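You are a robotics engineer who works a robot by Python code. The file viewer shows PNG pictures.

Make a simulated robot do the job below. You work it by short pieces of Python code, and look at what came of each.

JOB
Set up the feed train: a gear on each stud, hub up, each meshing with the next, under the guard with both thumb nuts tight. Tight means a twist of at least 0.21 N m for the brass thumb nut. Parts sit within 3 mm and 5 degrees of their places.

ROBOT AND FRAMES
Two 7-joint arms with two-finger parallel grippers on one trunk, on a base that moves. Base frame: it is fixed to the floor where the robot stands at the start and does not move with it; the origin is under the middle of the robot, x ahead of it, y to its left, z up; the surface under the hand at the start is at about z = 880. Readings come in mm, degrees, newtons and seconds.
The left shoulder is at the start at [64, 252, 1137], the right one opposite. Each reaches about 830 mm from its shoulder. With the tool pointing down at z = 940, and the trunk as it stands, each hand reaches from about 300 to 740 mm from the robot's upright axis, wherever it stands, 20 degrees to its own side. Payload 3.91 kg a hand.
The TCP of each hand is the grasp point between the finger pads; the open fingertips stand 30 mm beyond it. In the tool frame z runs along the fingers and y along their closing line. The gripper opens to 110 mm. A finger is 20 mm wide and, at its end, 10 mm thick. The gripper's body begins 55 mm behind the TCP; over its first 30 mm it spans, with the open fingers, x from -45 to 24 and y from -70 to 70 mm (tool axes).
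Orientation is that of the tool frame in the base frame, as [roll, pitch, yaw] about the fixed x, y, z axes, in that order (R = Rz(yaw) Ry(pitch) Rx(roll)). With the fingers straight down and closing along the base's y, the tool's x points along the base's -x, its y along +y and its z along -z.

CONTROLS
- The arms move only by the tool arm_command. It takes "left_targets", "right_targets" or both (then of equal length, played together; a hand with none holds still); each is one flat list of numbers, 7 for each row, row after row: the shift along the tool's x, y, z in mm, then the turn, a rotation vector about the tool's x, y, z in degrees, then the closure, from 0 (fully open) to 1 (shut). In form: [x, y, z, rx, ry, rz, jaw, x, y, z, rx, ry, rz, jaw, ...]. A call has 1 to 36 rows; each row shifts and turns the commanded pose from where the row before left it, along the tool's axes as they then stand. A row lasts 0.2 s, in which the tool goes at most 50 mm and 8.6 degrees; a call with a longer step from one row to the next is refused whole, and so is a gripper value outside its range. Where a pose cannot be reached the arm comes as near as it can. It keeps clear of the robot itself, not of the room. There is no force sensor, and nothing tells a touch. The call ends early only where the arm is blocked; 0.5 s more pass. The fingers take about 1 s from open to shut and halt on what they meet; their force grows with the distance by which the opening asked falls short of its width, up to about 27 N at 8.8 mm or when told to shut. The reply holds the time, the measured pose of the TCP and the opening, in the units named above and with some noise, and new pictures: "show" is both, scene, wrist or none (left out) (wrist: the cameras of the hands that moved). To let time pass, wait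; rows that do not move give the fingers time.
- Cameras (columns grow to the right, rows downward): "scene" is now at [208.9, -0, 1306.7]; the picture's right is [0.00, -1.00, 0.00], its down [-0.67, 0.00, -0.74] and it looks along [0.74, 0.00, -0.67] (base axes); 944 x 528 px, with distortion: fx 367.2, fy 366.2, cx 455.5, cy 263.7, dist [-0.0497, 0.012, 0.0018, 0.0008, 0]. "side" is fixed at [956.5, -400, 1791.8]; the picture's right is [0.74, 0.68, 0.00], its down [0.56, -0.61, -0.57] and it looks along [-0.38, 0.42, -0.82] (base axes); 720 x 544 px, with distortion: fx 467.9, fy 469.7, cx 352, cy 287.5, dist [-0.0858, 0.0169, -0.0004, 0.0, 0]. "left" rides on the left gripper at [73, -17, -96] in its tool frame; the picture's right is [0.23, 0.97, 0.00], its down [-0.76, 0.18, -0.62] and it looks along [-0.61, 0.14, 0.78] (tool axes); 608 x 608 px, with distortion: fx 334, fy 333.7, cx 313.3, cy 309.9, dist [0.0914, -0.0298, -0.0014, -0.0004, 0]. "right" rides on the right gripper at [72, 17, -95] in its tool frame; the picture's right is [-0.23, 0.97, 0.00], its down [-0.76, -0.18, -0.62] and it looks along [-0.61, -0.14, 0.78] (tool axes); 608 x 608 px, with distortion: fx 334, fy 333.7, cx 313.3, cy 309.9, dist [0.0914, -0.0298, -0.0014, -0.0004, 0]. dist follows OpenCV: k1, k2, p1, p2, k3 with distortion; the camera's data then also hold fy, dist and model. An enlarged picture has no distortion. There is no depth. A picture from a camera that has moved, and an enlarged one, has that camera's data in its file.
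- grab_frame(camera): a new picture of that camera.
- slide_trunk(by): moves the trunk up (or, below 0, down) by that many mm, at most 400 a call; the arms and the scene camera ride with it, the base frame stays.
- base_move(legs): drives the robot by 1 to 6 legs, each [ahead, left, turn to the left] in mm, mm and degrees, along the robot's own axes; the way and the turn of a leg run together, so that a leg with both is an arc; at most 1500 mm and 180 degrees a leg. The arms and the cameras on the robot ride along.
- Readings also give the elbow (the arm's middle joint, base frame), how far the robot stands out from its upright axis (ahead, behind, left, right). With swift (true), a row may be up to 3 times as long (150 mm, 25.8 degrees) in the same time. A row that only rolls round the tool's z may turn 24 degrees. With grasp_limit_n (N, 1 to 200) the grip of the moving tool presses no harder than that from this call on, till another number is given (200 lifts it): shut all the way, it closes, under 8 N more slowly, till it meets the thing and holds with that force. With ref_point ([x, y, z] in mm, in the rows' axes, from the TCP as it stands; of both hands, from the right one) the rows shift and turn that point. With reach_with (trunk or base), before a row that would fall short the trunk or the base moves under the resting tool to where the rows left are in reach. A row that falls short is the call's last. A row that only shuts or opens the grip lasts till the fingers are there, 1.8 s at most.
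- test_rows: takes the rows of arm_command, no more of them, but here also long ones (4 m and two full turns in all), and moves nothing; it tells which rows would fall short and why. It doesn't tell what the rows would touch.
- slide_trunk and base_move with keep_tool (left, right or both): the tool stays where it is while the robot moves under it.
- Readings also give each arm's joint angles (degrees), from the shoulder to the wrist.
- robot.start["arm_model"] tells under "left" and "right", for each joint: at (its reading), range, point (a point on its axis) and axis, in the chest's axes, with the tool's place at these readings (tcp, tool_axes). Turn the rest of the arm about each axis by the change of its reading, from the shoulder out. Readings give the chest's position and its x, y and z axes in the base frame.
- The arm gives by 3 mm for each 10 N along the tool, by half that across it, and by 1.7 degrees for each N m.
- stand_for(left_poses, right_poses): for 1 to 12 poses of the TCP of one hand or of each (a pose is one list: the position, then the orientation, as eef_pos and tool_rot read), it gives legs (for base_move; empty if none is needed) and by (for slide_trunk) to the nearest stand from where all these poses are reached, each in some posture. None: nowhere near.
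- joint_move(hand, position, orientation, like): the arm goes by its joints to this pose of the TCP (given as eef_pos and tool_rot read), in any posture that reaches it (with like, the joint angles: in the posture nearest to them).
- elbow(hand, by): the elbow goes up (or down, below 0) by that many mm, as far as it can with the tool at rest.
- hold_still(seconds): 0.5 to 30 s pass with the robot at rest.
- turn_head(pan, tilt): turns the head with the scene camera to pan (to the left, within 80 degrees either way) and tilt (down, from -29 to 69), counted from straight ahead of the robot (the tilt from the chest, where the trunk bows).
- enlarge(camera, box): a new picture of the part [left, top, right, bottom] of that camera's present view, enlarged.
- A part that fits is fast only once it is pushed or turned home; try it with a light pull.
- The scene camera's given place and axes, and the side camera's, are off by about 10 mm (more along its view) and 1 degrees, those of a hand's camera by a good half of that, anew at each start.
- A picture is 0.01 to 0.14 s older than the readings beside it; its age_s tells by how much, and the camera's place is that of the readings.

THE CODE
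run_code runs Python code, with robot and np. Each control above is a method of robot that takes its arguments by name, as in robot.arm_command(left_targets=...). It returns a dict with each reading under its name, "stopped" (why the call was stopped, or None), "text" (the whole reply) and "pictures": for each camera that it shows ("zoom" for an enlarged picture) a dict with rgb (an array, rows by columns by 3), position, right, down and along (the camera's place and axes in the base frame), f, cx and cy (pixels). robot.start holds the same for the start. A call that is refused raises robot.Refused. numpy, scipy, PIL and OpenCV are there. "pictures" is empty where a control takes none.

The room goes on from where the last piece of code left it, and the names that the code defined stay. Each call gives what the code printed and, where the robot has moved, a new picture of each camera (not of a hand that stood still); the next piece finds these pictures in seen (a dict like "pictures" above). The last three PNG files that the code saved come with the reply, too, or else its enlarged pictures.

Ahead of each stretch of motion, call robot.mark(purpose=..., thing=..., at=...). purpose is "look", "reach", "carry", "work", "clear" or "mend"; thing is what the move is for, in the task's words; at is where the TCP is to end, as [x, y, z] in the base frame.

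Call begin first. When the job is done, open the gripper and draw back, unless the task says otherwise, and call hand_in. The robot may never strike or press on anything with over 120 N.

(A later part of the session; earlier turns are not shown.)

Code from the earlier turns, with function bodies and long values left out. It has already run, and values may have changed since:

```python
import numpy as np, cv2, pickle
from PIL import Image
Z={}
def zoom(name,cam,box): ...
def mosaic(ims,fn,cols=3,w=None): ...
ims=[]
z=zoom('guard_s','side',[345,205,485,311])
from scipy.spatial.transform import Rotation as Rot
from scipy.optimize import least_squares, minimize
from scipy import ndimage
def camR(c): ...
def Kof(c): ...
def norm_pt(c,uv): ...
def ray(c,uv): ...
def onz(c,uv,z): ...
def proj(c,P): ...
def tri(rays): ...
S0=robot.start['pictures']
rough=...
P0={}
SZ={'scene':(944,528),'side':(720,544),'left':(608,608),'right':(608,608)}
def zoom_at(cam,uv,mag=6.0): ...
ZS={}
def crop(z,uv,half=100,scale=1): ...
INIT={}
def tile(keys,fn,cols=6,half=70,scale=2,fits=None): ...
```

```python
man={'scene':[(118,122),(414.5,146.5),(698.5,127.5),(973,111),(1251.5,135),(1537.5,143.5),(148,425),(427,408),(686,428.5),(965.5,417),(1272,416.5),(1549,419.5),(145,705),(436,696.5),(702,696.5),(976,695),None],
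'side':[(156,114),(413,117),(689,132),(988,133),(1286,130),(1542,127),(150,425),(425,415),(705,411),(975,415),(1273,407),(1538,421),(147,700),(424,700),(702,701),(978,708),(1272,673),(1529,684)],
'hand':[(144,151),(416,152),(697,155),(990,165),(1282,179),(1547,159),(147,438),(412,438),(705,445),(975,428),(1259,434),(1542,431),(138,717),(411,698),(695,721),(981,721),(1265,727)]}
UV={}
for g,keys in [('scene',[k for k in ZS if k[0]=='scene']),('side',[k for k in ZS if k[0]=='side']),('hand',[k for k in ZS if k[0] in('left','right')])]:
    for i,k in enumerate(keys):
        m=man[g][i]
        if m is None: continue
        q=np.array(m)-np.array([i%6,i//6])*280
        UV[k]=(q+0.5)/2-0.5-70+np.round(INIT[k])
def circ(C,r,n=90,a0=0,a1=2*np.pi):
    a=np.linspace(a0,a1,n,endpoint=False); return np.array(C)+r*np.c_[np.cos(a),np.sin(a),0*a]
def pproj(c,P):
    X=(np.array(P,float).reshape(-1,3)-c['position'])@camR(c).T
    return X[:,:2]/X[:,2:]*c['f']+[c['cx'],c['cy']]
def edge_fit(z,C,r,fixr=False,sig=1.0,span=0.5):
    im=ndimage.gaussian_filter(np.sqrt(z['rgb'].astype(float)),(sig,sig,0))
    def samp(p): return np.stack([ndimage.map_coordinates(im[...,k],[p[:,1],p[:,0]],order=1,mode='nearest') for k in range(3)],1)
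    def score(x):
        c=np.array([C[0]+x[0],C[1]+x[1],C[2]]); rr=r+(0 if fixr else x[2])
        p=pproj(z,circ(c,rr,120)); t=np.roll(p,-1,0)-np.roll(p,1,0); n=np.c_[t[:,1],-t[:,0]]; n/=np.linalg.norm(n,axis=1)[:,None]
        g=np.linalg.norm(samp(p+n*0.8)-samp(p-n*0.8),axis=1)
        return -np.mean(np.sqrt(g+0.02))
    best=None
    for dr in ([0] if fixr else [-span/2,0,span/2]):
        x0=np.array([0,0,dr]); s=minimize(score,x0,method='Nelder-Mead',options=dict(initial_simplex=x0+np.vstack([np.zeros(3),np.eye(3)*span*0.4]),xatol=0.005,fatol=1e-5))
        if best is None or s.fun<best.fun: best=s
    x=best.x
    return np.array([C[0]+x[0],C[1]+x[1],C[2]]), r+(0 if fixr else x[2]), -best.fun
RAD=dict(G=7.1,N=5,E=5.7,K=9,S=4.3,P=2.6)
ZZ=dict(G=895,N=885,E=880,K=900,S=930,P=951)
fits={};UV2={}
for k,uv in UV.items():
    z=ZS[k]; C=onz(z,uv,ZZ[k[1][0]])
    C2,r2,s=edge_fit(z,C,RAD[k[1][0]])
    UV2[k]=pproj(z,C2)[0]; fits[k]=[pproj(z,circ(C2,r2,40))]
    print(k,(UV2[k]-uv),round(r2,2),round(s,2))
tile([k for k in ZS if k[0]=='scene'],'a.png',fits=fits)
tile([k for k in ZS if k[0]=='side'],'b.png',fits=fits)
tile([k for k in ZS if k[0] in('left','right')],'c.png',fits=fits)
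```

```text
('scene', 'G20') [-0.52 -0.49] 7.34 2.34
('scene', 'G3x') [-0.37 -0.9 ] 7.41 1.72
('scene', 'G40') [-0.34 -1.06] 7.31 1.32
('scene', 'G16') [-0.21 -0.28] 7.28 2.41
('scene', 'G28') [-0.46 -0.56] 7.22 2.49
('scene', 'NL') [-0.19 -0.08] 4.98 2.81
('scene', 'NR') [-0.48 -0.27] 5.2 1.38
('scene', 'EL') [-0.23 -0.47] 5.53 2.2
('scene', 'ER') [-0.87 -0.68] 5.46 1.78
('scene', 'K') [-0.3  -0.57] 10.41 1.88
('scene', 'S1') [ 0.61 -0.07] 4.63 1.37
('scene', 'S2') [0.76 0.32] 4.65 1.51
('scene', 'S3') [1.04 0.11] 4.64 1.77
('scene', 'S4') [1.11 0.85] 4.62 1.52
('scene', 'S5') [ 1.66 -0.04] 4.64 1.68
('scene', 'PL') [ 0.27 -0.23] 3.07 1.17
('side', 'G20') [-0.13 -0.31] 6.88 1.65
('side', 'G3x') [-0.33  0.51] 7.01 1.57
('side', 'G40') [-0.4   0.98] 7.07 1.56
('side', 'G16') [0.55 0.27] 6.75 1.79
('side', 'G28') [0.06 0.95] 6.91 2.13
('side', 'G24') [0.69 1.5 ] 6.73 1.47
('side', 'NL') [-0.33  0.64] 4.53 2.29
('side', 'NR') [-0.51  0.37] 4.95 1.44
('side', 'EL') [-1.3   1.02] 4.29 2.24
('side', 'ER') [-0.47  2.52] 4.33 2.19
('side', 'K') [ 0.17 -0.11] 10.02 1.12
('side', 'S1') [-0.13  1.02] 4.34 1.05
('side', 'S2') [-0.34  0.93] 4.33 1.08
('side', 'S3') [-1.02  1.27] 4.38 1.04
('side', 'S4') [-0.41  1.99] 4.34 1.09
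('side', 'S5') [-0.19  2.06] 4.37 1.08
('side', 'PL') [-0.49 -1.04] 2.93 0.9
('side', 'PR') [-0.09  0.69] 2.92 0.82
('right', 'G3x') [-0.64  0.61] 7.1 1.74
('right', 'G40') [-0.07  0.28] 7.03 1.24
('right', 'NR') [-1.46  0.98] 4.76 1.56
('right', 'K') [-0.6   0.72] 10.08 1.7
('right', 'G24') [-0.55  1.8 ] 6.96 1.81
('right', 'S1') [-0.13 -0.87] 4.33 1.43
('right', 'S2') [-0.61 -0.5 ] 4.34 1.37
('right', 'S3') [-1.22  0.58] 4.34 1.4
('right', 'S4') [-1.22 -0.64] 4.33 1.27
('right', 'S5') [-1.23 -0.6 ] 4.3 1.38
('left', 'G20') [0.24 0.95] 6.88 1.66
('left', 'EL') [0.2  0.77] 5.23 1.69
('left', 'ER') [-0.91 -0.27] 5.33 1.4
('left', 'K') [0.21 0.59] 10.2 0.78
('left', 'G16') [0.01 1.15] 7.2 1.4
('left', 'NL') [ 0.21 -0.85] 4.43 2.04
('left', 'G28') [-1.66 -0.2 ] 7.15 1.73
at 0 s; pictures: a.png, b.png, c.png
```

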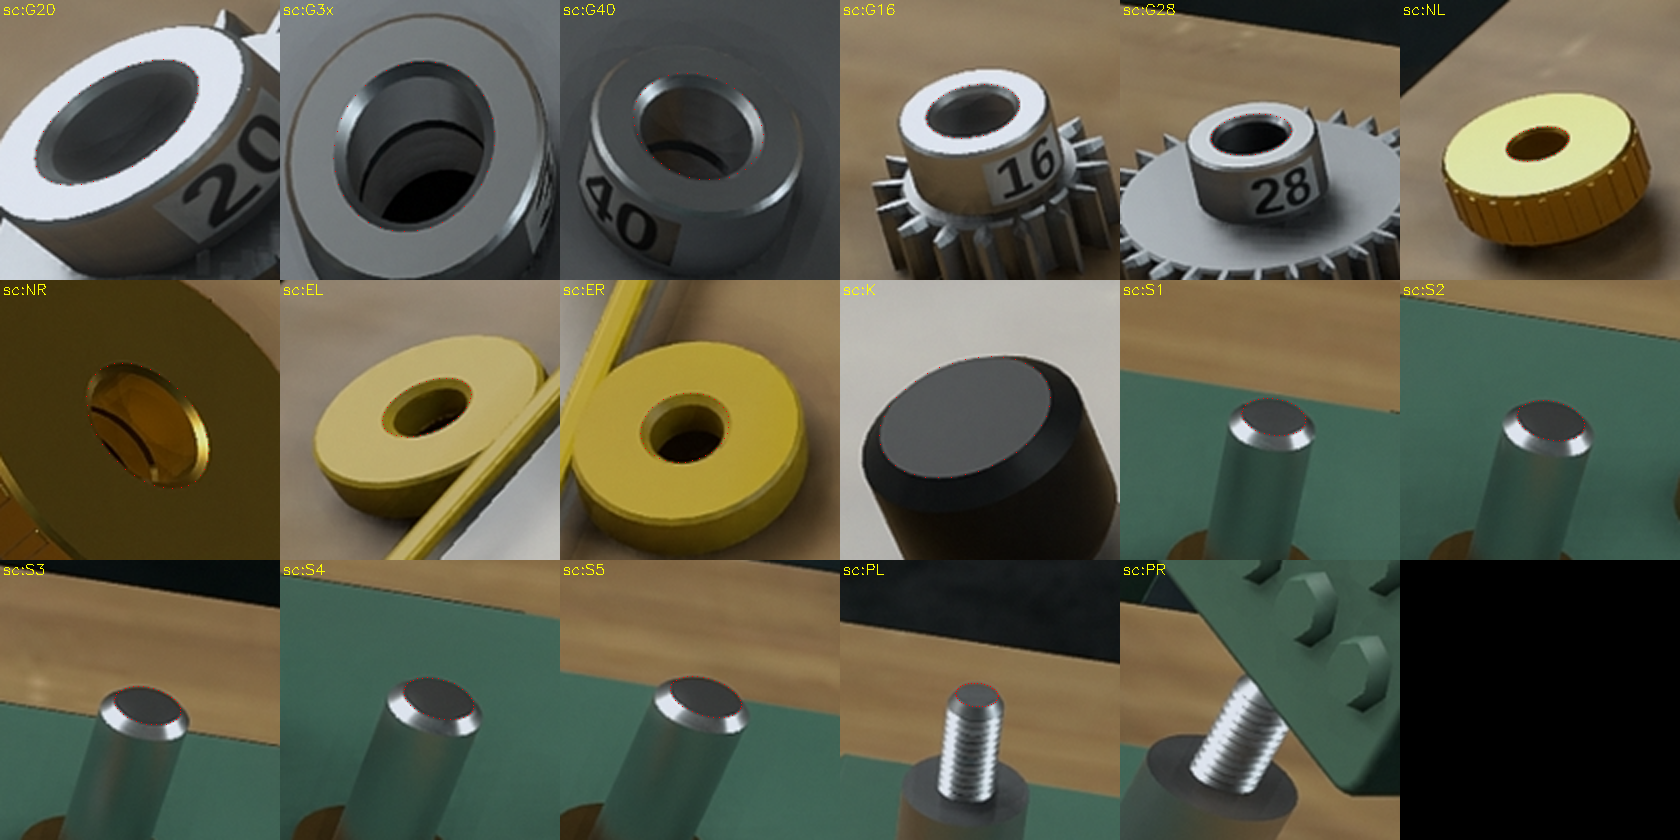

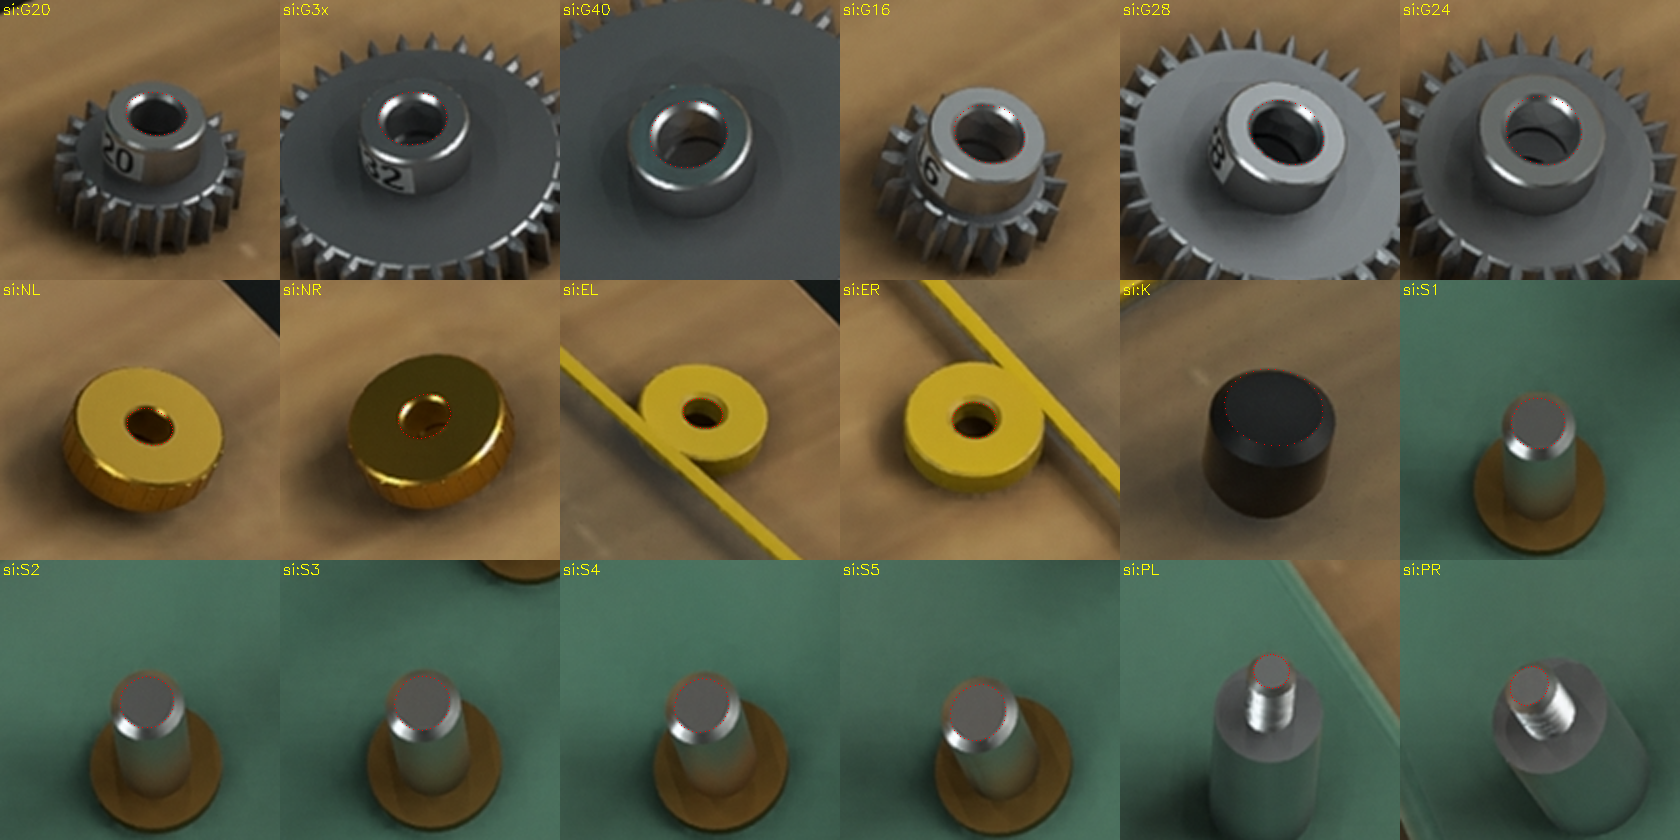

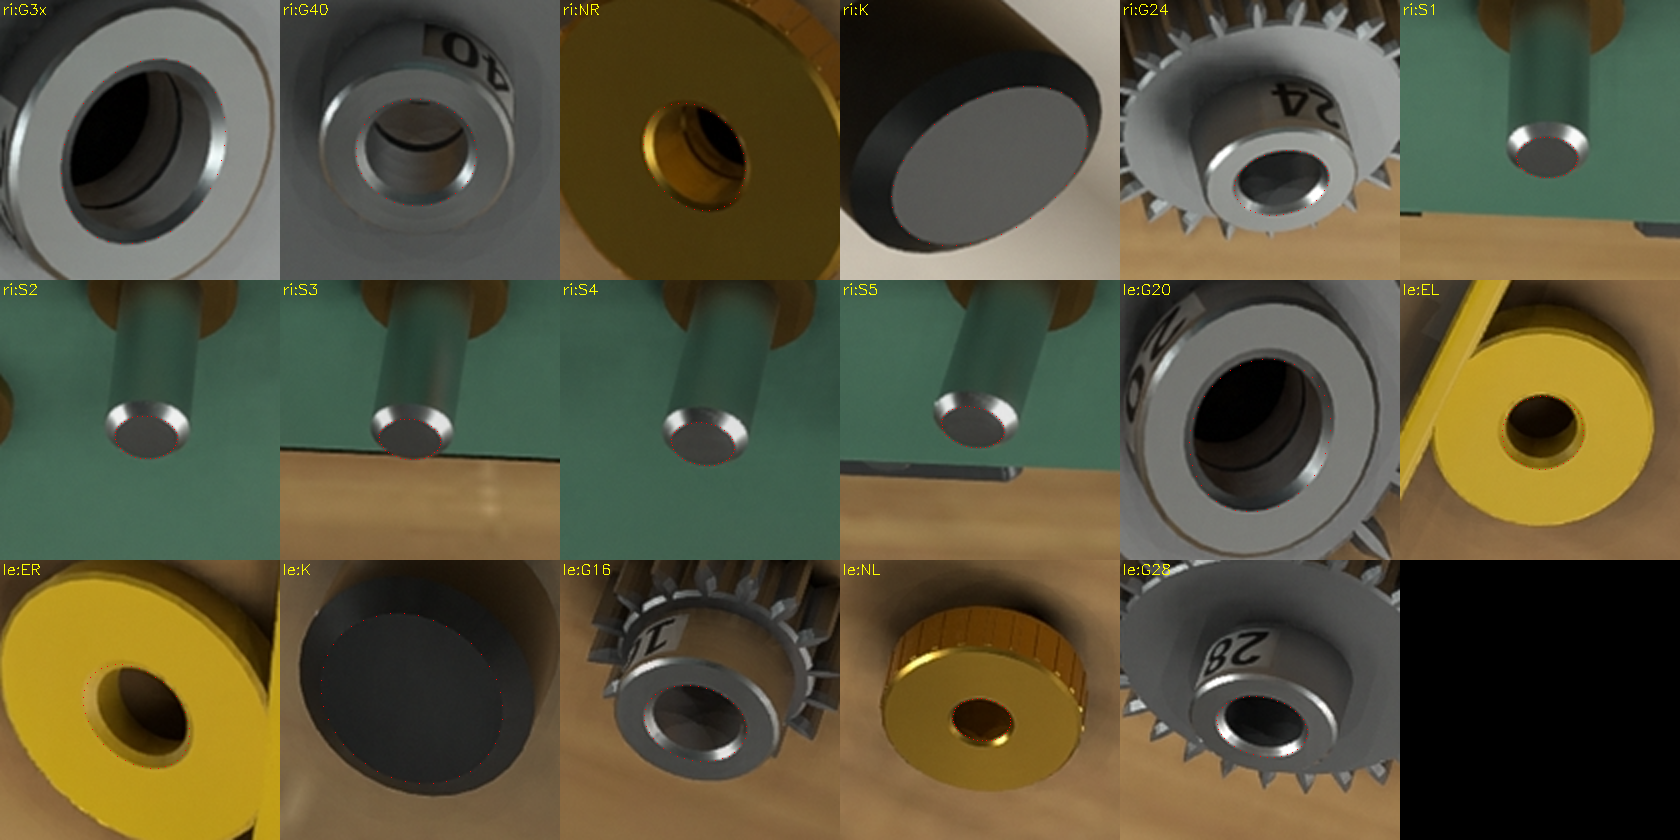

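```python
for k in list(ZS):
    if k[0]=='right': print(ZS[k]['position'],ZS[k]['along']*100,ZS[k]['f'],ZS[k]['cx'],ZS[k]['cy'])
for k in [('side','EL'),('side','ER'),('left','NL')]: UV2[k]=UV[k]
OBS=[]   # (cam, group, name, xy normalised, sigma)
GR={}    # group -> (cam,R,t)
def add_obs(cam,g,name,z,uv,sig=0.7):
    if (cam,g) not in GR: GR[cam,g]=(camR(z),np.array(z['position'],float))
    OBS.append((cam,g,name,(np.array(uv)-[z['cx'],z['cy']])/z['f'],sig/z['f']))
for k,uv in UV2.items(): add_obs(k[0],0,k[1],ZS[k],uv)
CAMS=['scene','side','left','right']
PRI={'scene':(10,1.0),'side':(10,1.0),'left':(4,0.5),'right':(4,0.5)}
def apply(R,t,d):
    return Rot.from_rotvec(np.radians(d[3:])).as_matrix()@R, t+R.T@d[:3]
SAMEZ=[['G20','G3x','G40','G16','G28','G24'],['NL','NR'],['EL','ER'],['S1','S2','S3','S4','S5'],['PL','PR']]
def bundle(P0,extra=None,gsig=(0.3,0.05),verbose=True):
    names=sorted({o[2] for o in OBS}); groups=[g for g in GR if g[0]!='side']
    ni={n:i for i,n in enumerate(names)}; gi={g:i for i,g in enumerate(groups)}
    def unpack(x):
        return x[:24].reshape(4,6),x[24:24+6*len(groups)].reshape(-1,6),x[24+6*len(groups):].reshape(-1,3)
    def poses(D,G):
        out={}
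        for g,(R,t) in GR.items():
            R,t=apply(R,t,D[CAMS.index(g[0])])
            if g in gi: R,t=apply(R,t,G[gi[g]])
            out[g]=(R,t)
        return out
    def res(x):
        D,G,P=unpack(x); ps=poses(D,G); r=[]
        for cam,g,n,xy,s in OBS:
            R,t=ps[cam,g]; X=R@(P[ni[n]]-t); r+=list((X[:2]/X[2]-xy)/s)
        for i,c in enumerate(CAMS): r+=list(D[i,:3]/PRI[c][0])+list(D[i,3:]/PRI[c][1])
        r+=list((G[:,:3]/gsig[0]).ravel())+list((G[:,3:]/gsig[1]).ravel())
        for grp in SAMEZ:
            zs=[P[ni[n],2] for n in grp if n in ni]; r+=list((np.array(zs)-np.mean(zs))/0.1)
        if extra: r+=list(extra({n:P[ni[n]] for n in names},D))
        return np.array(r)
    x0=np.r_[np.zeros(24+6*len(groups)),np.concatenate([P0[n] for n in names])]
    s=least_squares(res,x0,loss='soft_l1',f_scale=2.0,x_scale='jac')
    D,G,P=unpack(s.x); cov=np.linalg.inv(s.jac.T@s.jac); sd=np.sqrt(np.diag(cov)); Ds,Gs,Ps=unpack(sd)
    e=s.fun[:2*len(OBS)].reshape(-1,2)
    if verbose:
        print('rms',np.sqrt((e**2).mean()),'worst',[(OBS[i][:3],e[i].round(1).tolist()) for i in np.argsort(-np.abs(e).max(1))[:4]])
        for i,c in enumerate(CAMS): print(c,D[i],'sd',Ds[i])
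        for n in names: print(n,P[ni[n]],'sd',Ps[ni[n]])
    return {c:D[i] for i,c in enumerate(CAMS)},{n:P[ni[n]] for n in names},poses(D,G)
DC,PT,PS=bundle(P0)
for a,b in [('S1','S2'),('S2','S3'),('S3','S4'),('S4','S5'),('PL','PR'),('EL','ER')]:
    print(a,b,np.linalg.norm((PT[a]-PT[b])[:2]))
```

```text
[ 286.3  -50.7 1314.4] [ 60.65 -14.06 -78.26] 2066.8 -371.9 1530.9
[ 286.3  -50.7 1314.4] [ 60.65 -14.06 -78.26] 2016.8 380.7 659.3
[ 286.3  -50.7 1314.4] [ 60.65 -14.06 -78.26] 2070.1 1099.6 1305.5
[ 286.3  -50.7 1314.4] [ 60.65 -14.06 -78.26] 2070.1 -1145.1 676.5
[ 286.3  -50.7 1314.4] [ 60.65 -14.06 -78.26] 2021.5 -253.0 41.7
[ 286.3  -50.7 1314.4] [ 60.65 -14.06 -78.26] 2015.2 332.5 -53.4
[ 286.3  -50.7 1314.4] [ 60.65 -14.06 -78.26] 2019.9 501.0 -6.3
[ 286.3  -50.7 1314.4] [ 60.65 -14.06 -78.26] 2026.3 609.6 -67.3
[ 286.3  -50.7 1314.4] [ 60.65 -14.06 -78.26] 2023.1 757.7 5.1
[ 286.3  -50.7 1314.4] [ 60.65 -14.06 -78.26] 2029.4 912.9 -49.2
rms 0.26740481113336073 worst [(('side', 0, 'ER'), [-0.4, 0.8]), (('side', 0, 'EL'), [-0.2, -0.8]), (('scene', 0, 'EL'), [-0.0, -0.6]), (('right', 0, 'G24'), [0.2, 0.6])]
scene [ 7.75 -2.69 16.09 -0.1   0.2  -0.02] sd [3.04 3.11 4.37 0.07 0.23 0.21]
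side [-3.88 -2.66 -4.77 -0.4   0.47  0.3 ] sd [5.19 5.42 8.05 0.07 0.18 0.25]
left [-2.14 -0.18  6.83  0.55  0.07  0.03] sd [3.49 2.86 4.42 0.11 0.23 0.25]
right [  1.81  -1.55 -12.68   0.47   0.17   0.68] sd [3.1  2.86 4.39 0.09 0.2  0.24]
EL [600.89 360.34 889.66] sd [4.47 4.19 6.  ]
ER [548.24  86.69 889.73] sd [3.95 3.01 6.  ]
G16 [756.18 215.42 906.56] sd [5.26 3.76 5.88]
G20 [434.72 387.75 906.59] sd [3.88 4.21 5.88]
G24 [750.13  18.34 906.55] sd [5.18 3.5  5.88]
G28 [873.51 206.32 906.59] sd [6.14 4.1  5.88]
G3x [363.12  52.39 906.57] sd [3.45 2.85 5.88]
G40 [ 500.32 -118.98  906.58] sd [3.89 3.42 5.88]
K [574.15 223.16 910.83] sd [4.14 3.38 5.83]
NL [786.18 305.12 897.45] sd [5.57 4.25 5.94]
NR [ 342.02 -221.36  897.44] sd [3.79 3.96 5.94]
PL [720.54 -98.42 962.09] sd [5.04 3.73 5.48]
PR [ 644.63 -366.31  962.09] sd [5.02 5.22 5.49]
S1 [ 711.9  -154.88  940.09] sd [5.04 3.97 5.64]
S2 [ 681.63 -196.76  940.1 ] sd [4.9  4.13 5.64]
S3 [ 699.51 -236.74  940.09] sd [5.08 4.41 5.64]
S4 [ 662.52 -266.81  940.06] sd [4.91 4.54 5.64]
S5 [ 670.74 -317.83  940.07] sd [5.06 4.91 5.64]
S1 S2 51.67951809715355
S2 S3 43.79995520390419
S3 S4 47.67869493568698
S4 S5 51.678247973995944
PL PR 278.43778666379905
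EL ER 278.66183430471096
at 0 s; pictures: none, as the robot has not moved
```

```python
def cal(z,cam,g=None):
    z=dict(z)
    if g is not None: R,t=PS[cam,g]
    else: R,t=apply(camR(z),np.array(z['position'],float),DC[cam])
    z['right'],z['down'],z['along']=R; z['position']=t; return z
def zr_map(z,C,zs,rs,arc=None,sig=0.8):
    im=ndimage.gaussian_filter(np.sqrt(z['rgb'].astype(float)),(sig,sig,0))
    def samp(p): return np.stack([ndimage.map_coordinates(im[...,k],[p[:,1],p[:,0]],order=1,mode='nearest') for k in range(3)],1)
    v=z['position'][:2]-C[:2]; a=np.arctan2(v[1],v[0]); arc=arc or np.pi*0.55
    M=np.zeros((len(zs),len(rs)))
    for i,h in enumerate(zs):
        for j,r in enumerate(rs):
            p=pproj(z,circ([C[0],C[1],h],r,50,a-arc,a+arc)); t=np.gradient(p,axis=0); n=np.c_[t[:,1],-t[:,0]]; n/=np.linalg.norm(n,axis=1)[:,None]
            M[i,j]=np.mean(np.sqrt(np.linalg.norm(samp(p+n*.8)-samp(p-n*.8),axis=1)))
    mx=(M==ndimage.maximum_filter(M,5)); idx=np.argwhere(mx); idx=sorted(idx,key=lambda q:-M[q[0],q[1]])[:6]
    return [(round(zs[i],1),round(rs[j],1),round(M[i,j],2)) for i,j in idx]
for cam,n,zr,rr in [('scene','G40',(880,908),(9,13)),('scene','G16',(880,908),(9,15)),('scene','G3x',(890,900),(27,32)),('scene','NR',(880,900),(13,18)),('scene','NL',(880,900),(13,18)),('scene','ER',(880,892),(12,18)),('scene','K',(884,912),(10,15)),('scene','S2',(905,942),(4,12)),('scene','PL',(905,964),(3,11)),('side','PR',(905,964),(3,11))]:
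    z=cal(ZS[cam,n],cam,0)
    print(cam,n,[(float(a),float(b),float(c)) for a,b,c in zr_map(z,PT[n],np.arange(zr[0],zr[1],0.25),np.arange(rr[0],rr[1],0.2))])
sc=cal(S0['scene'],'scene',0); sd=cal(S0['side'],'side',0)
for uv in [(46,438),(323,180),(255,527)]: print('table',onz(sc,uv,884))
for uv in [(416,179),(574,340),(0,362),(200,274),(250,543)]: print('table',onz(sd,uv,884))
z=zoom('body','side',[100,120,340,300]); Image.fromarray(z['rgb']).save('a.png')
```

```text
scene G40 [(905.8, 11.4, 1.58), (906.5, 10.8, 1.41), (903.0, 10.6, 1.13), (896.2, 10.8, 0.99), (893.5, 10.8, 0.91), (894.5, 9.0, 0.88)]
scene G16 [(906.2, 10.8, 2.33), (895.0, 11.4, 1.61), (894.8, 13.2, 1.57), (896.2, 11.6, 1.52), (893.8, 13.4, 1.49), (893.2, 11.2, 1.38)]
scene G3x [(895.0, 29.0, 1.42), (893.8, 29.4, 1.23), (892.2, 29.0, 1.21), (899.2, 30.2, 1.03), (891.8, 31.8, 0.8), (892.5, 30.8, 0.53)]
scene NR [(896.5, 14.8, 1.63), (897.2, 14.2, 1.6), (888.2, 15.0, 1.21), (886.0, 14.0, 1.12), (893.5, 15.2, 0.74), (891.8, 15.2, 0.74)]
scene NL [(897.2, 14.2, 2.69), (888.2, 15.0, 1.71), (882.0, 13.0, 0.91), (893.2, 15.2, 0.91), (880.8, 13.0, 0.91), (882.5, 17.2, 0.71)]
scene ER [(888.8, 13.8, 1.54), (889.8, 13.4, 1.43), (883.0, 13.8, 1.21), (880.8, 16.6, 0.7)]
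scene K [(910.8, 10.0, 2.1), (891.5, 12.8, 1.52), (907.8, 12.8, 1.52), (888.5, 11.2, 1.49), (890.0, 12.4, 1.47), (905.8, 13.0, 1.04)]
scene S2 [(939.8, 4.2, 1.84), (938.0, 5.6, 1.8), (909.2, 10.8, 1.56), (912.2, 11.0, 1.2), (905.0, 5.8, 1.18), (905.5, 6.4, 1.18)]
scene PL [(946.8, 3.8, 2.1), (949.0, 3.8, 1.44), (959.8, 3.2, 1.4), (952.5, 3.6, 1.37), (951.2, 3.6, 1.36), (956.2, 3.6, 1.34)]
side PR [(947.0, 4.0, 1.96), (958.0, 3.2, 1.46), (960.0, 3.8, 1.46), (953.5, 4.2, 1.37), (955.8, 4.0, 1.32), (946.5, 9.0, 1.04)]
table [385.74 463.07 884.  ]
table [971.74 299.6  884.  ]
table [306.34 185.45 884.  ]
table [391.45 462.2  884.  ]
table [978.45 296.53 884.  ]
table [  74.13 -626.63  884.  ]
table [ 213.78 -163.06  884.  ]
table [ 757.48 -461.34  884.  ]
at 0 s; pictures: a.png
```

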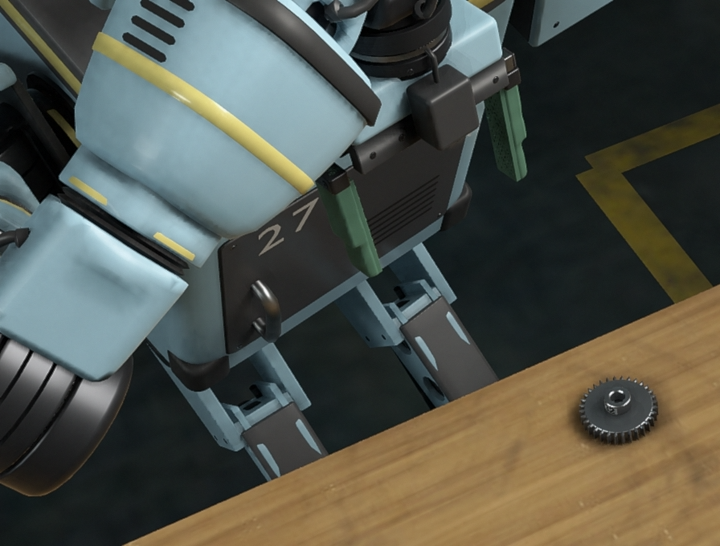

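```python
zb=cal(Z['body'],'side',0)
def sym(c,a,b):
    o,d=ray(c,a); o2,d2=ray(c,b); M=np.array([1,-1,1])
    return tri([(o,d),(o2*M,d2*M)])
for a,b in [((200,385),(455,228)),((245,430),(452,302)),((292,403),(402,327)),((280,478),(497,380)),((228,358),(440,222))]:
    print(sym(zb,a,b))
def rpy(yaw): return [180,0,180+yaw]
zt=925
def pose(n,yaw=0,z=None): return [float(PT[n][0]),float(PT[n][1]),z or zt]+rpy(yaw)
for hand in ['left','right']:
  for n in ['G28','G16','G24','NL','G20','G3x','K','NR','S1','S2','S3','S4','S5','PL','PR']:
    r=robot.stand_for(**{hand+'_poses':[pose(n,0,960 if n[0] in 'SP' else 925)]})
    print(hand,n,r['text'] if isinstance(r,dict) else r)
```

```text
(array([ -11.59, -155.05,  793.  ]), [np.float64(4.784145944650972), np.float64(4.784145944650888)])
(array([ -20.89, -133.09,  692.25]), [np.float64(6.371861565160588), np.float64(6.371861565160479)])
(array([-33.22, -74.06, 681.32]), [np.float64(0.08053423092872601), np.float64(0.08053423092880836)])
(array([  26.14, -130.1 ,  623.92]), [np.float64(26.05198754202954), np.float64(26.05198754202963)])
(array([  12.41, -127.26,  832.01]), [np.float64(1.320660290676643), np.float64(1.3206602906766463)])
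left G28 legs: [[150.0, 0.0, 0.0], [0.0, 0.0, -30.0]]
by: 0.0
left G16 legs: [[150.0, 0.0, 0.0], [0.0, 0.0, -15.0]]
by: 0.0
left G24 legs: [[150.0, -75.0, 0.0], [0.0, 0.0, -15.0]]
by: 0.0
left NL legs: [[150.0, 0.0, 0.0], [0.0, 0.0, -15.0]]
by: 0.0
left G20 legs: []
by: 0.0
left G3x legs: []
by: 0.0
left K legs: []
by: 0.0
left NR legs: [[0.0, -75.0, 0.0]]
by: 0.0
left S1 legs: [[150.0, 0.0, 0.0], [0.0, 0.0, -30.0]]
by: 0.0
left S2 legs: [[75.0, -150.0, 0.0], [0.0, 0.0, -30.0]]
by: 0.0
left S3 legs: [[75.0, -150.0, 0.0], [0.0, 0.0, -30.0]]
by: 0.0
left S4 legs: [[75.0, -150.0, 0.0], [0.0, 0.0, -30.0]]
by: 0.0
left S5 legs: [[75.0, -225.0, 0.0], [0.0, 0.0, -30.0]]
by: 0.0
left PL legs: [[150.0, -75.0, 0.0], [0.0, 0.0, -15.0]]
by: 0.0
left PR legs: [[75.0, -225.0, 0.0], [0.0, 0.0, -30.0]]
by: 0.0
right G28 legs: [[150.0, 225.0, 0.0], [0.0, 0.0, 60.0]]
by: 100.0
right G16 legs: [[150.0, 225.0, 0.0], [0.0, 0.0, 15.0]]
by: 0.0
right G24 legs: [[75.0, 75.0, 0.0], [0.0, 0.0, 30.0]]
by: 0.0
right NL legs: [[75.0, 150.0, 0.0], [0.0, 0.0, 60.0]]
by: 0.0
right G20 legs: [[75.0, 225.0, 0.0]]
by: 0.0
right G3x legs: []
by: 0.0
right K legs: [[150.0, 150.0, 0.0]]
by: 0.0
right NR legs: []
by: 0.0
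right S1 legs: [[150.0, 75.0, 0.0]]
by: 0.0
right S2 legs: [[150.0, 75.0, 0.0]]
by: 0.0
right S3 legs: [[150.0, 75.0, 0.0]]
by: 0.0
right S4 legs: [[75.0, 0.0, 0.0]]
by: 0.0
right S5 legs: [[150.0, 75.0, 0.0]]
by: 0.0
right PL legs: [[150.0, 75.0, 0.0]]
by: 0.0
right PR legs: [[75.0, -75.0, 0.0]]
by: 0.0
at 0 s; pictures: scene, side
```

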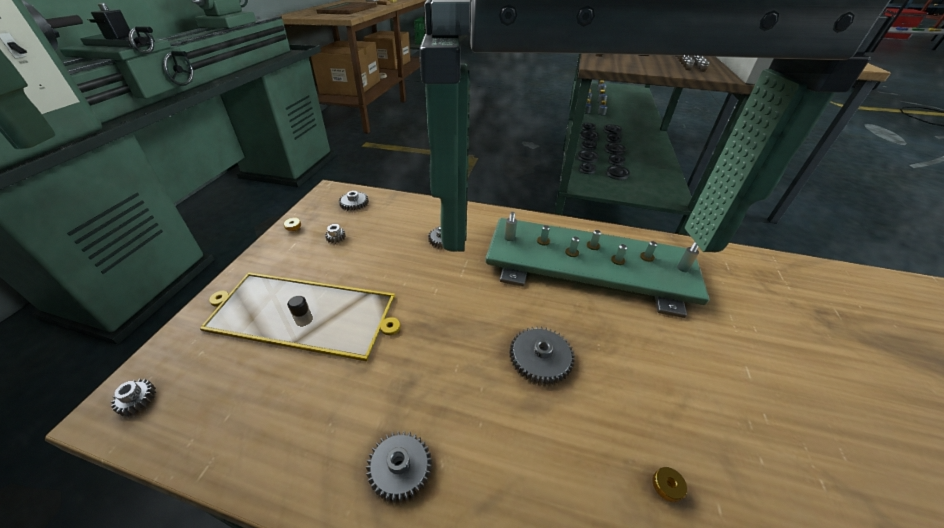

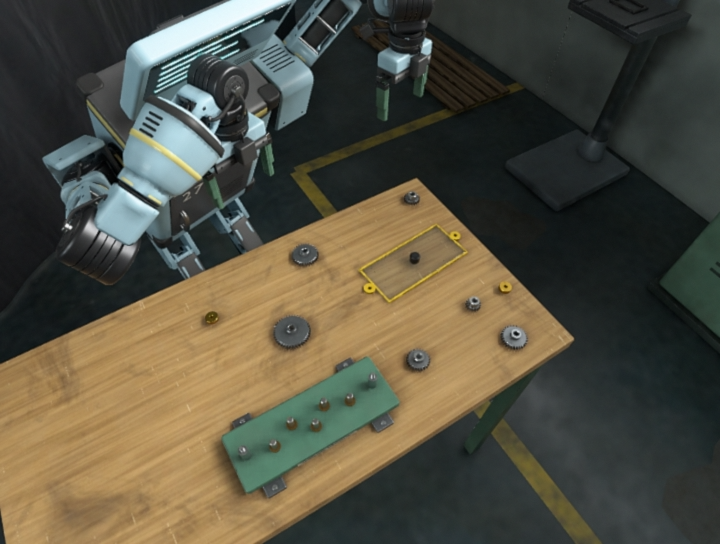

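```python
def bright(im,g=0.55): return (255*(im/255.)**g).astype(np.uint8)
z=zoom('leg','side',[330,330,600,540]); Image.fromarray(bright(z['rgb'])).save('a.png')
z=zoom('front','scene',[0,400,300,528]); Image.fromarray(bright(z['rgb'])).save('b.png')
z=zoom('body2','side',[0,0,450,340]); Image.fromarray(bright(z['rgb'],0.7)).save('c.png')
```

```text
at 0 s; pictures: a.png, b.png, c.png
```

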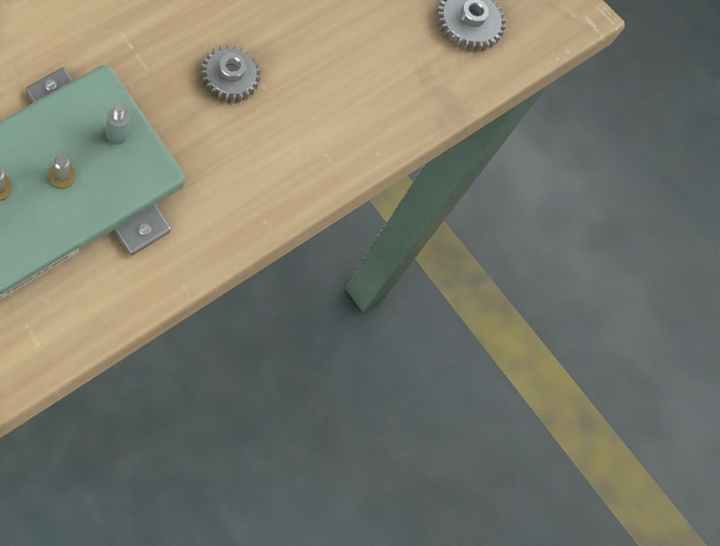

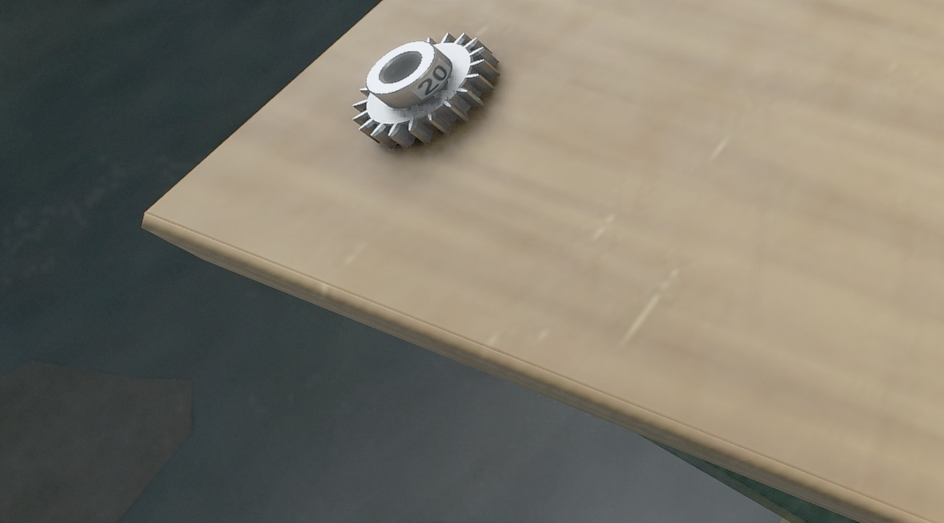

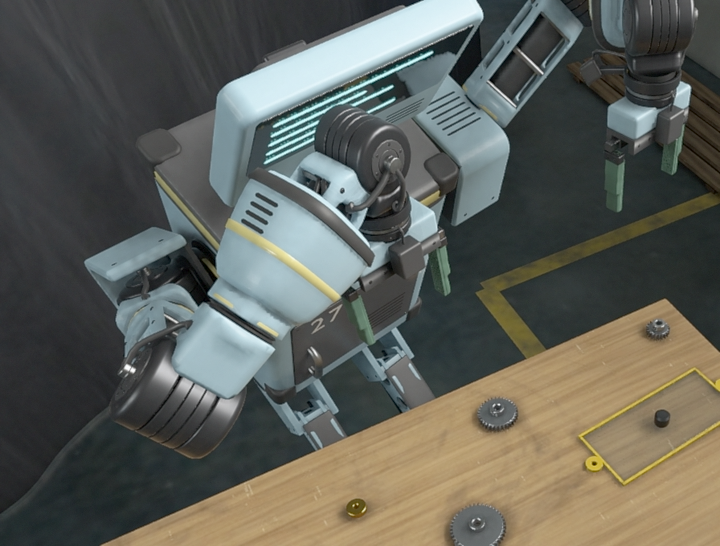

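```python
AM=robot.start['arm_model']
def rotax(a,th):
    a=np.array(a,float); a/=np.linalg.norm(a); return Rot.from_rotvec(a*th).as_matrix()
def fk(hand,q,full=False):
    m=AM[hand]; R=np.eye(3); t=np.zeros(3); pts=[]
    for i in range(7):
        p=np.array(m['point'][i]); pts.append(R@p+t)
        Ri=rotax(m['axis'][i],np.radians(q[i]-m['at'][i])); t=t+R@(p-Ri@p); R=R@Ri
    P=R@np.array(m['tcp'])+t; A=R@np.array(m['tool_axes']).T
    return (P,A,pts) if full else (P,A)
CH_P=np.array(robot.start['chest position']); CH_R=np.array(robot.start['chest axes']).T
for h in ['left','right']:
    P,A,pts=fk(h,AM[h]['at'],True); print(h,CH_R@P+CH_P,CH_R@A,[ (CH_R@p+CH_P).round(0) for p in pts])
    print('max reach', max(np.linalg.norm(fk(h,[0,0,0,e,0,0,0],True)[2][5]-fk(h,[0,0,0,e,0,0,0],True)[2][1]) for e in range(2,40)), [round(np.linalg.norm(fk(h,[0,0,0,e,0,0,0],True)[2][5]-fk(h,[0,0,0,e,0,0,0],True)[2][1])) for e in (2,20,30,40,60,144)])
# handle on the trunk
zb=cal(Z['body'],'side',0); nrm=CH_R[:,0]; p0=np.array([12.4,0,832])
def onplane(c,uv,p0,n):
    o,d=ray(c,uv); return o+d*((p0-o)@n)/(d@n)
h1=onplane(zb,(258,287),p0,nrm); h2=onplane(zb,(258,326),p0,nrm); print(h1,h2)
for uv in [(272,298),(275,336)]: print(onplane(zb,uv,h1,np.array([0,1.,0])))
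for c in ['left','right']:
    ims=[]
    for uv in ({'left':[(150,225),(455,295)],'right':[(185,305),(460,255)]}[c]):
        z=zoom_at(c,uv); Z['tip',c,uv[0]>300]=z; ims.append(bright(z['rgb'],0.7))
    mosaic(ims,c+'.png',2)
```

```text
left [ 427.96  308.6  1242.62] [[-1. -0.  0.]
 [-0.  1. -0.]
 [-0. -0. -1.]] [array([  63.,  182., 1137.]), array([  63.,  252., 1137.]), array([  88.,  322., 1204.]), array([ 173.,  469., 1367.]), array([ 261.,  431., 1402.]), array([ 428.,  309., 1433.]), array([ 428.,  309., 1378.])]
max reach 642.8657175445356 [641, 641, 634, 622, 584, 256]
right [ 358.95  -67.3  1219.78] [[-1.  0.  0.]
 [ 0.  1.  0.]
 [-0.  0. -1.]] [array([  63., -182., 1137.]), array([  63., -252., 1137.]), array([ 151., -286., 1171.]), array([ 359., -340., 1265.]), array([ 377., -256., 1321.]), array([ 359.,  -68., 1410.]), array([ 359.,  -67., 1355.])]
max reach 642.7701540231261 [641, 641, 634, 622, 584, 256]
[ 67.83 -93.28 941.75] [ 28.06 -94.08 863.  ]
[ 89.29 -93.28 943.31]
[ 57.58 -93.28 870.8 ]
at 0 s; pictures: left.png, right.png
```

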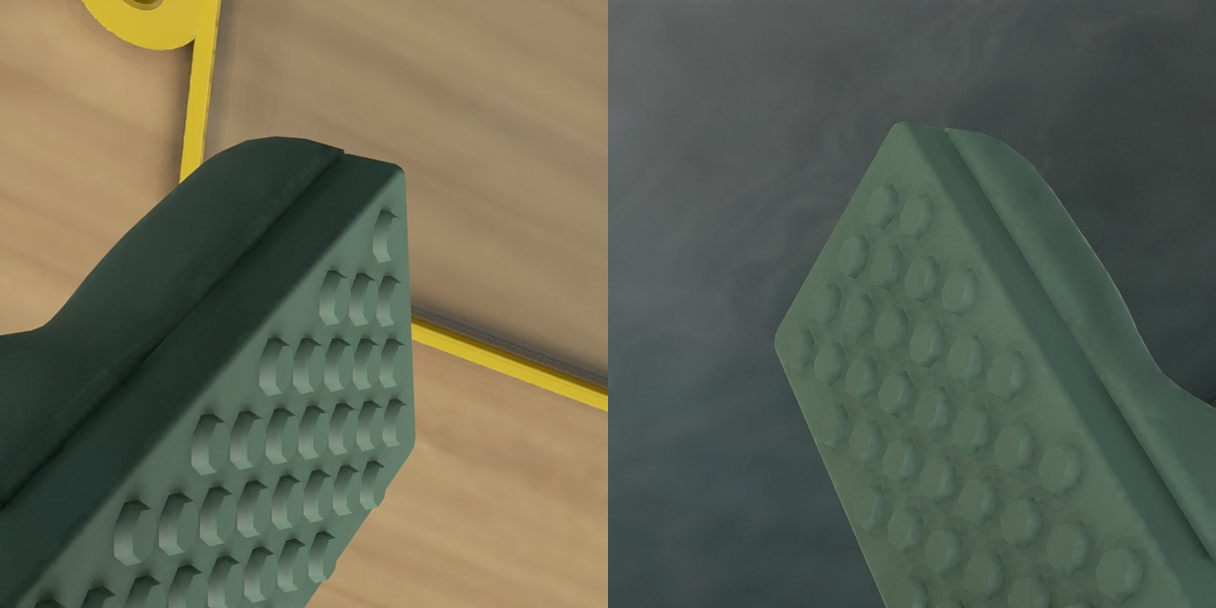

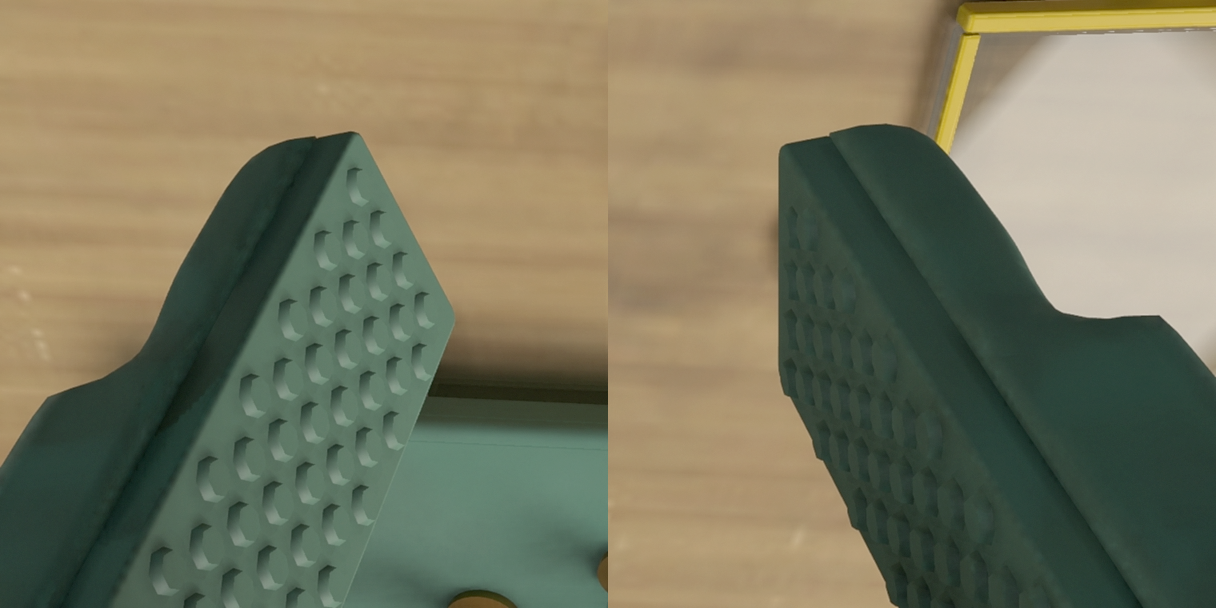

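```python
def Rrpy(r): return Rot.from_euler('xyz',r,degrees=True).as_matrix()
NOM={}
for h in ['left','right']:
    Rt=Rrpy(robot.start[h+'_tool_rot']); pt=np.array(robot.start[h+'_eef_pos'])
    NOM[h]=(camR(S0[h])@Rt, Rt.T@(S0[h]['position']-pt)); print(h,np.round(NOM[h][0],4).tolist(),NOM[h][1])
TIPS={'left':[(False,(404,165),(10,-1)),(False,(416,447),(-10,-1)),(True,(292,120),(10,1)),(True,(165,342),(-10,1))],
      'right':[(False,(357,130),(10,-1)),(False,(456,319),(-10,-1)),(True,(172,146),(10,1)),(True,(171,378),(-10,1))]}
TO={}
for h in TIPS:
    TO[h]=[]
    for s,uv,w in TIPS[h]:
        z=Z['tip',h,s]; xy=(np.array(uv)-[z['cx'],z['cy']])/z['f']; TO[h].append((xy,w))
        for D in (np.zeros(6),DC[h]):
            R,t=apply(*NOM[h],D); d=R.T@np.r_[xy,1]; print(h,w,t+d*(30-t[2])/d[2],end='  |  ')
        print()
```

```text
left [[0.2267, 0.974, 0.0014], [-0.7622, 0.1783, -0.6223], [-0.6063, 0.14, 0.7828]] [ 71.23 -16.28 -96.1 ]
right [[-0.226, 0.9741, 0.0002], [-0.7621, -0.1767, -0.6229], [-0.6067, -0.1409, 0.7823]] [ 72.83  16.74 -94.97]
left (10, -1) [ 11.78 -59.16  30.  ]  |  left (10, -1) [  8.47 -58.54  30.  ]  |  
left (-10, -1) [ -8.52 -59.    30.  ]  |  left (-10, -1) [-11.15 -58.45  30.  ]  |  
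left (10, 1) [11.68 58.33 30.  ]  |  left (10, 1) [ 8.29 54.41 30.  ]  |  
left (-10, 1) [-8.81 58.16 30.  ]  |  left (-10, 1) [-11.53  54.35  30.  ]  |  
right (10, -1) [  6.38 -52.16  30.  ]  |  right (10, -1) [  8.08 -54.96  30.  ]  |  
right (-10, -1) [-11.58 -52.3   30.  ]  |  right (-10, -1) [-11.44 -55.04  30.  ]  |  
right (10, 1) [ 5.06 51.   30.  ]  |  right (10, 1) [ 8.15 56.3  30.  ]  |  
right (-10, 1) [-13.1   50.83  30.  ]  |  right (-10, 1) [-11.39  56.29  30.  ]  |
at 0 s; pictures: none, as the robot has not moved
```

```python
r=robot.grab_frame(camera='left'); print(r.keys(), r['text']); print(r['pictures']['left']['position'])
def uvof(p): 
    a=np.radians(-16.06); return np.array([np.cos(a)*p[0]+np.sin(a)*p[1], -np.sin(a)*p[0]+np.cos(a)*p[1]])
def rel(p,st):
    a=np.radians(st[2]); d=np.array(p[:2])-st[:2]; return np.array([np.cos(a)*d[0]+np.sin(a)*d[1],-np.sin(a)*d[0]+np.cos(a)*d[1]])
def stand(u,v,h):
    a=np.radians(-16.06); return np.array([np.cos(a)*u-np.sin(a)*v,np.sin(a)*u+np.cos(a)*v,h])
def edge_gap(st):
    a=np.radians(st[2]); Rm=np.array([[np.cos(a),-np.sin(a)],[np.sin(a),np.cos(a)]])
    return 245-max(uvof(st[:2]+Rm@np.array(p))[0] for p in [(65,-94),(40,165),(40,-165),(65,94)])
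for h in (-16,-22,-28,-35):
  for u in (120,135,150):
    for v in (-60,-30,0):
        st=stand(u,v,h)
        dl={n:round(np.linalg.norm(rel(PT[n],st)-[63,252])) for n in ['G28','NL','S2','S3','S5','PL','G20']}
        dr={n:round(np.linalg.norm(rel(PT[n],st)-[63,-252])) for n in ['S4','PR','NR']}
        print(h,u,v,'gap',round(edge_gap(st)),dl,dr,rel(PT['NR'],st).round(),rel(PT['G3x'],st).round())
```

```text
dict_keys(['stopped', 'text', 'taken', 'pictures']) taken
[ 356.8  291.5 1337.9]
-16 120 -60 gap 60 {'G28': 649, 'NL': 583, 'S2': 561, 'S3': 599, 'S5': 632, 'PL': 544, 'G20': 327} {'S4': 579, 'PR': 555, 'NR': 283} [270. -58.] [215. 211.]
-16 120 -30 gap 60 {'G28': 638, 'NL': 567, 'S2': 572, 'S3': 611, 'S5': 647, 'PL': 550, 'G20': 299} {'S4': 567, 'PR': 548, 'NR': 264} [270. -88.] [215. 181.]
-16 120 0 gap 60 {'G28': 628, 'NL': 553, 'S2': 584, 'S3': 624, 'S5': 664, 'PL': 557, 'G20': 273} {'S4': 557, 'PR': 543, 'NR': 246} [ 270. -118.] [215. 151.]
-16 135 -60 gap 45 {'G28': 635, 'NL': 571, 'S2': 547, 'S3': 585, 'S5': 619, 'PL': 529, 'G20': 321} {'S4': 565, 'PR': 541, 'NR': 273} [255. -58.] [200. 211.]
-16 135 -30 gap 45 {'G28': 624, 'NL': 554, 'S2': 558, 'S3': 598, 'S5': 635, 'PL': 535, 'G20': 293} {'S4': 553, 'PR': 534, 'NR': 252} [255. -88.] [200. 181.]
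-16 135 0 gap 45 {'G28': 614, 'NL': 539, 'S2': 571, 'S3': 611, 'S5': 651, 'PL': 542, 'G20': 266} {'S4': 543, 'PR': 528, 'NR': 234} [ 255. -118.] [200. 151.]
-16 150 -60 gap 30 {'G28': 621, 'NL': 558, 'S2': 533, 'S3': 572, 'S5': 606, 'PL': 514, 'G20': 316} {'S4': 552, 'PR': 526, 'NR': 262} [240. -58.] [185. 211.]
-16 150 -30 gap 30 {'G28': 610, 'NL': 542, 'S2': 544, 'S3': 584, 'S5': 622, 'PL': 520, 'G20': 288} {'S4': 539, 'PR': 519, 'NR': 241} [240. -88.] [185. 181.]
-16 150 0 gap 30 {'G28': 600, 'NL': 526, 'S2': 557, 'S3': 598, 'S5': 639, 'PL': 528, 'G20': 260} {'S4': 528, 'PR': 514, 'NR': 222} [ 240. -118.] [185. 151.]
-22 120 -60 gap 51 {'G28': 628, 'NL': 566, 'S2': 534, 'S3': 572, 'S5': 606, 'PL': 517, 'G20': 325} {'S4': 605, 'PR': 582, 'NR': 307} [274. -30.] [191. 232.]
-22 120 -30 gap 51 {'G28': 616, 'NL': 549, 'S2': 545, 'S3': 584, 'S5': 621, 'PL': 522, 'G20': 297} {'S4': 594, 'PR': 576, 'NR': 288} [278. -60.] [195. 202.]
-22 120 0 gap 51 {'G28': 606, 'NL': 534, 'S2': 557, 'S3': 598, 'S5': 638, 'PL': 530, 'G20': 269} {'S4': 584, 'PR': 570, 'NR': 272} [281. -90.] [198. 172.]
-22 135 -60 gap 36 {'G28': 614, 'NL': 554, 'S2': 520, 'S3': 558, 'S5': 593, 'PL': 502, 'G20': 321} {'S4': 592, 'PR': 568, 'NR': 295} [260. -31.] [177. 230.]
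-22 135 -30 gap 36 {'G28': 603, 'NL': 537, 'S2': 531, 'S3': 571, 'S5': 609, 'PL': 508, 'G20': 292} {'S4': 580, 'PR': 561, 'NR': 276} [263. -61.] [180. 200.]
-22 135 0 gap 36 {'G28': 592, 'NL': 521, 'S2': 544, 'S3': 584, 'S5': 626, 'PL': 515, 'G20': 263} {'S4': 569, 'PR': 556, 'NR': 259} [266. -91.] [183. 171.]
-22 150 -60 gap 21 {'G28': 601, 'NL': 542, 'S2': 506, 'S3': 545, 'S5': 580, 'PL': 487, 'G20': 317} {'S4': 578, 'PR': 553, 'NR': 285} [245. -33.] [162. 229.]
-22 150 -30 gap 21 {'G28': 589, 'NL': 524, 'S2': 517, 'S3': 557, 'S5': 596, 'PL': 493, 'G20': 288} {'S4': 566, 'PR': 546, 'NR': 264} [248. -63.] [165. 199.]
-22 150 0 gap 21 {'G28': 578, 'NL': 508, 'S2': 530, 'S3': 571, 'S5': 613, 'PL': 501, 'G20': 259} {'S4': 555, 'PR': 541, 'NR': 246} [251. -93.] [168. 169.]
-28 120 -60 gap 42 {'G28': 610, 'NL': 552, 'S2': 507, 'S3': 545, 'S5': 579, 'PL': 491, 'G20': 328} {'S4': 631, 'PR': 609, 'NR': 329} [276.  -1.] [166. 251.]
-28 120 -30 gap 42 {'G28': 597, 'NL': 534, 'S2': 518, 'S3': 557, 'S5': 594, 'PL': 496, 'G20': 299} {'S4': 620, 'PR': 603, 'NR': 312} [282. -30.] [172. 221.]
-28 120 0 gap 42 {'G28': 586, 'NL': 518, 'S2': 530, 'S3': 571, 'S5': 611, 'PL': 503, 'G20': 270} {'S4': 610, 'PR': 598, 'NR': 296} [289. -60.] [179. 192.]
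-28 135 -60 gap 27 {'G28': 596, 'NL': 540, 'S2': 492, 'S3': 531, 'S5': 566, 'PL': 476, 'G20': 325} {'S4': 617, 'PR': 594, 'NR': 318} [261.  -4.] [152. 248.]
-28 135 -30 gap 27 {'G28': 584, 'NL': 522, 'S2': 504, 'S3': 544, 'S5': 582, 'PL': 481, 'G20': 296} {'S4': 606, 'PR': 588, 'NR': 299} [268. -33.] [158. 218.]
-28 135 0 gap 27 {'G28': 572, 'NL': 505, 'S2': 517, 'S3': 557, 'S5': 599, 'PL': 488, 'G20': 267} {'S4': 596, 'PR': 583, 'NR': 283} [274. -63.] [164. 189.]
-28 150 -60 gap 12 {'G28': 583, 'NL': 529, 'S2': 478, 'S3': 517, 'S5': 553, 'PL': 461, 'G20': 323} {'S4': 604, 'PR': 580, 'NR': 306} [247.  -7.] [137. 244.]
-28 150 -30 gap 12 {'G28': 570, 'NL': 510, 'S2': 490, 'S3': 530, 'S5': 569, 'PL': 466, 'G20': 293} {'S4': 592, 'PR': 573, 'NR': 287} [253. -37.] [143. 215.]
-28 150 0 gap 12 {'G28': 558, 'NL': 493, 'S2': 503, 'S3': 544, 'S5': 587, 'PL': 474, 'G20': 264} {'S4': 582, 'PR': 568, 'NR': 270} [259. -66.] [149. 186.]
-35 120 -60 gap 33 {'G28': 592, 'NL': 541, 'S2': 475, 'S3': 514, 'S5': 547, 'PL': 461, 'G20': 339} {'S4': 660, 'PR': 640, 'NR': 354} [274.  33.] [134. 269.]
-35 120 -30 gap 33 {'G28': 579, 'NL': 522, 'S2': 486, 'S3': 525, 'S5': 563, 'PL': 466, 'G20': 309} {'S4': 650, 'PR': 634, 'NR': 338} [284.   4.] [144. 241.]
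-35 120 0 gap 33 {'G28': 566, 'NL': 504, 'S2': 498, 'S3': 539, 'S5': 580, 'PL': 472, 'G20': 279} {'S4': 640, 'PR': 629, 'NR': 324} [294. -24.] [154. 212.]
-35 135 -60 gap 18 {'G28': 579, 'NL': 529, 'S2': 461, 'S3': 500, 'S5': 534, 'PL': 446, 'G20': 337} {'S4': 646, 'PR': 625, 'NR': 342} [260.  28.] [120. 264.]
-35 135 -30 gap 18 {'G28': 565, 'NL': 510, 'S2': 472, 'S3': 512, 'S5': 550, 'PL': 451, 'G20': 307} {'S4': 635, 'PR': 619, 'NR': 325} [270.  -1.] [130. 236.]
-35 135 0 gap 18 {'G28': 553, 'NL': 491, 'S2': 485, 'S3': 526, 'S5': 568, 'PL': 457, 'G20': 277} {'S4': 626, 'PR': 614, 'NR': 311} [279. -29.] [140. 207.]
-35 150 -60 gap 3 {'G28': 566, 'NL': 518, 'S2': 447, 'S3': 486, 'S5': 521, 'PL': 432, 'G20': 336} {'S4': 632, 'PR': 611, 'NR': 330} [246.  23.] [106. 259.]
-35 150 -30 gap 3 {'G28': 552, 'NL': 498, 'S2': 459, 'S3': 498, 'S5': 538, 'PL': 436, 'G20': 306} {'S4': 621, 'PR': 604, 'NR': 313} [256.  -5.] [116. 231.]
-35 150 0 gap 3 {'G28': 539, 'NL': 479, 'S2': 472, 'S3': 512, 'S5': 556, 'PL': 443, 'G20': 276} {'S4': 612, 'PR': 599, 'NR': 297} [265. -34.] [126. 203.]
at 0 s; pictures: none, as the robot has not moved
```

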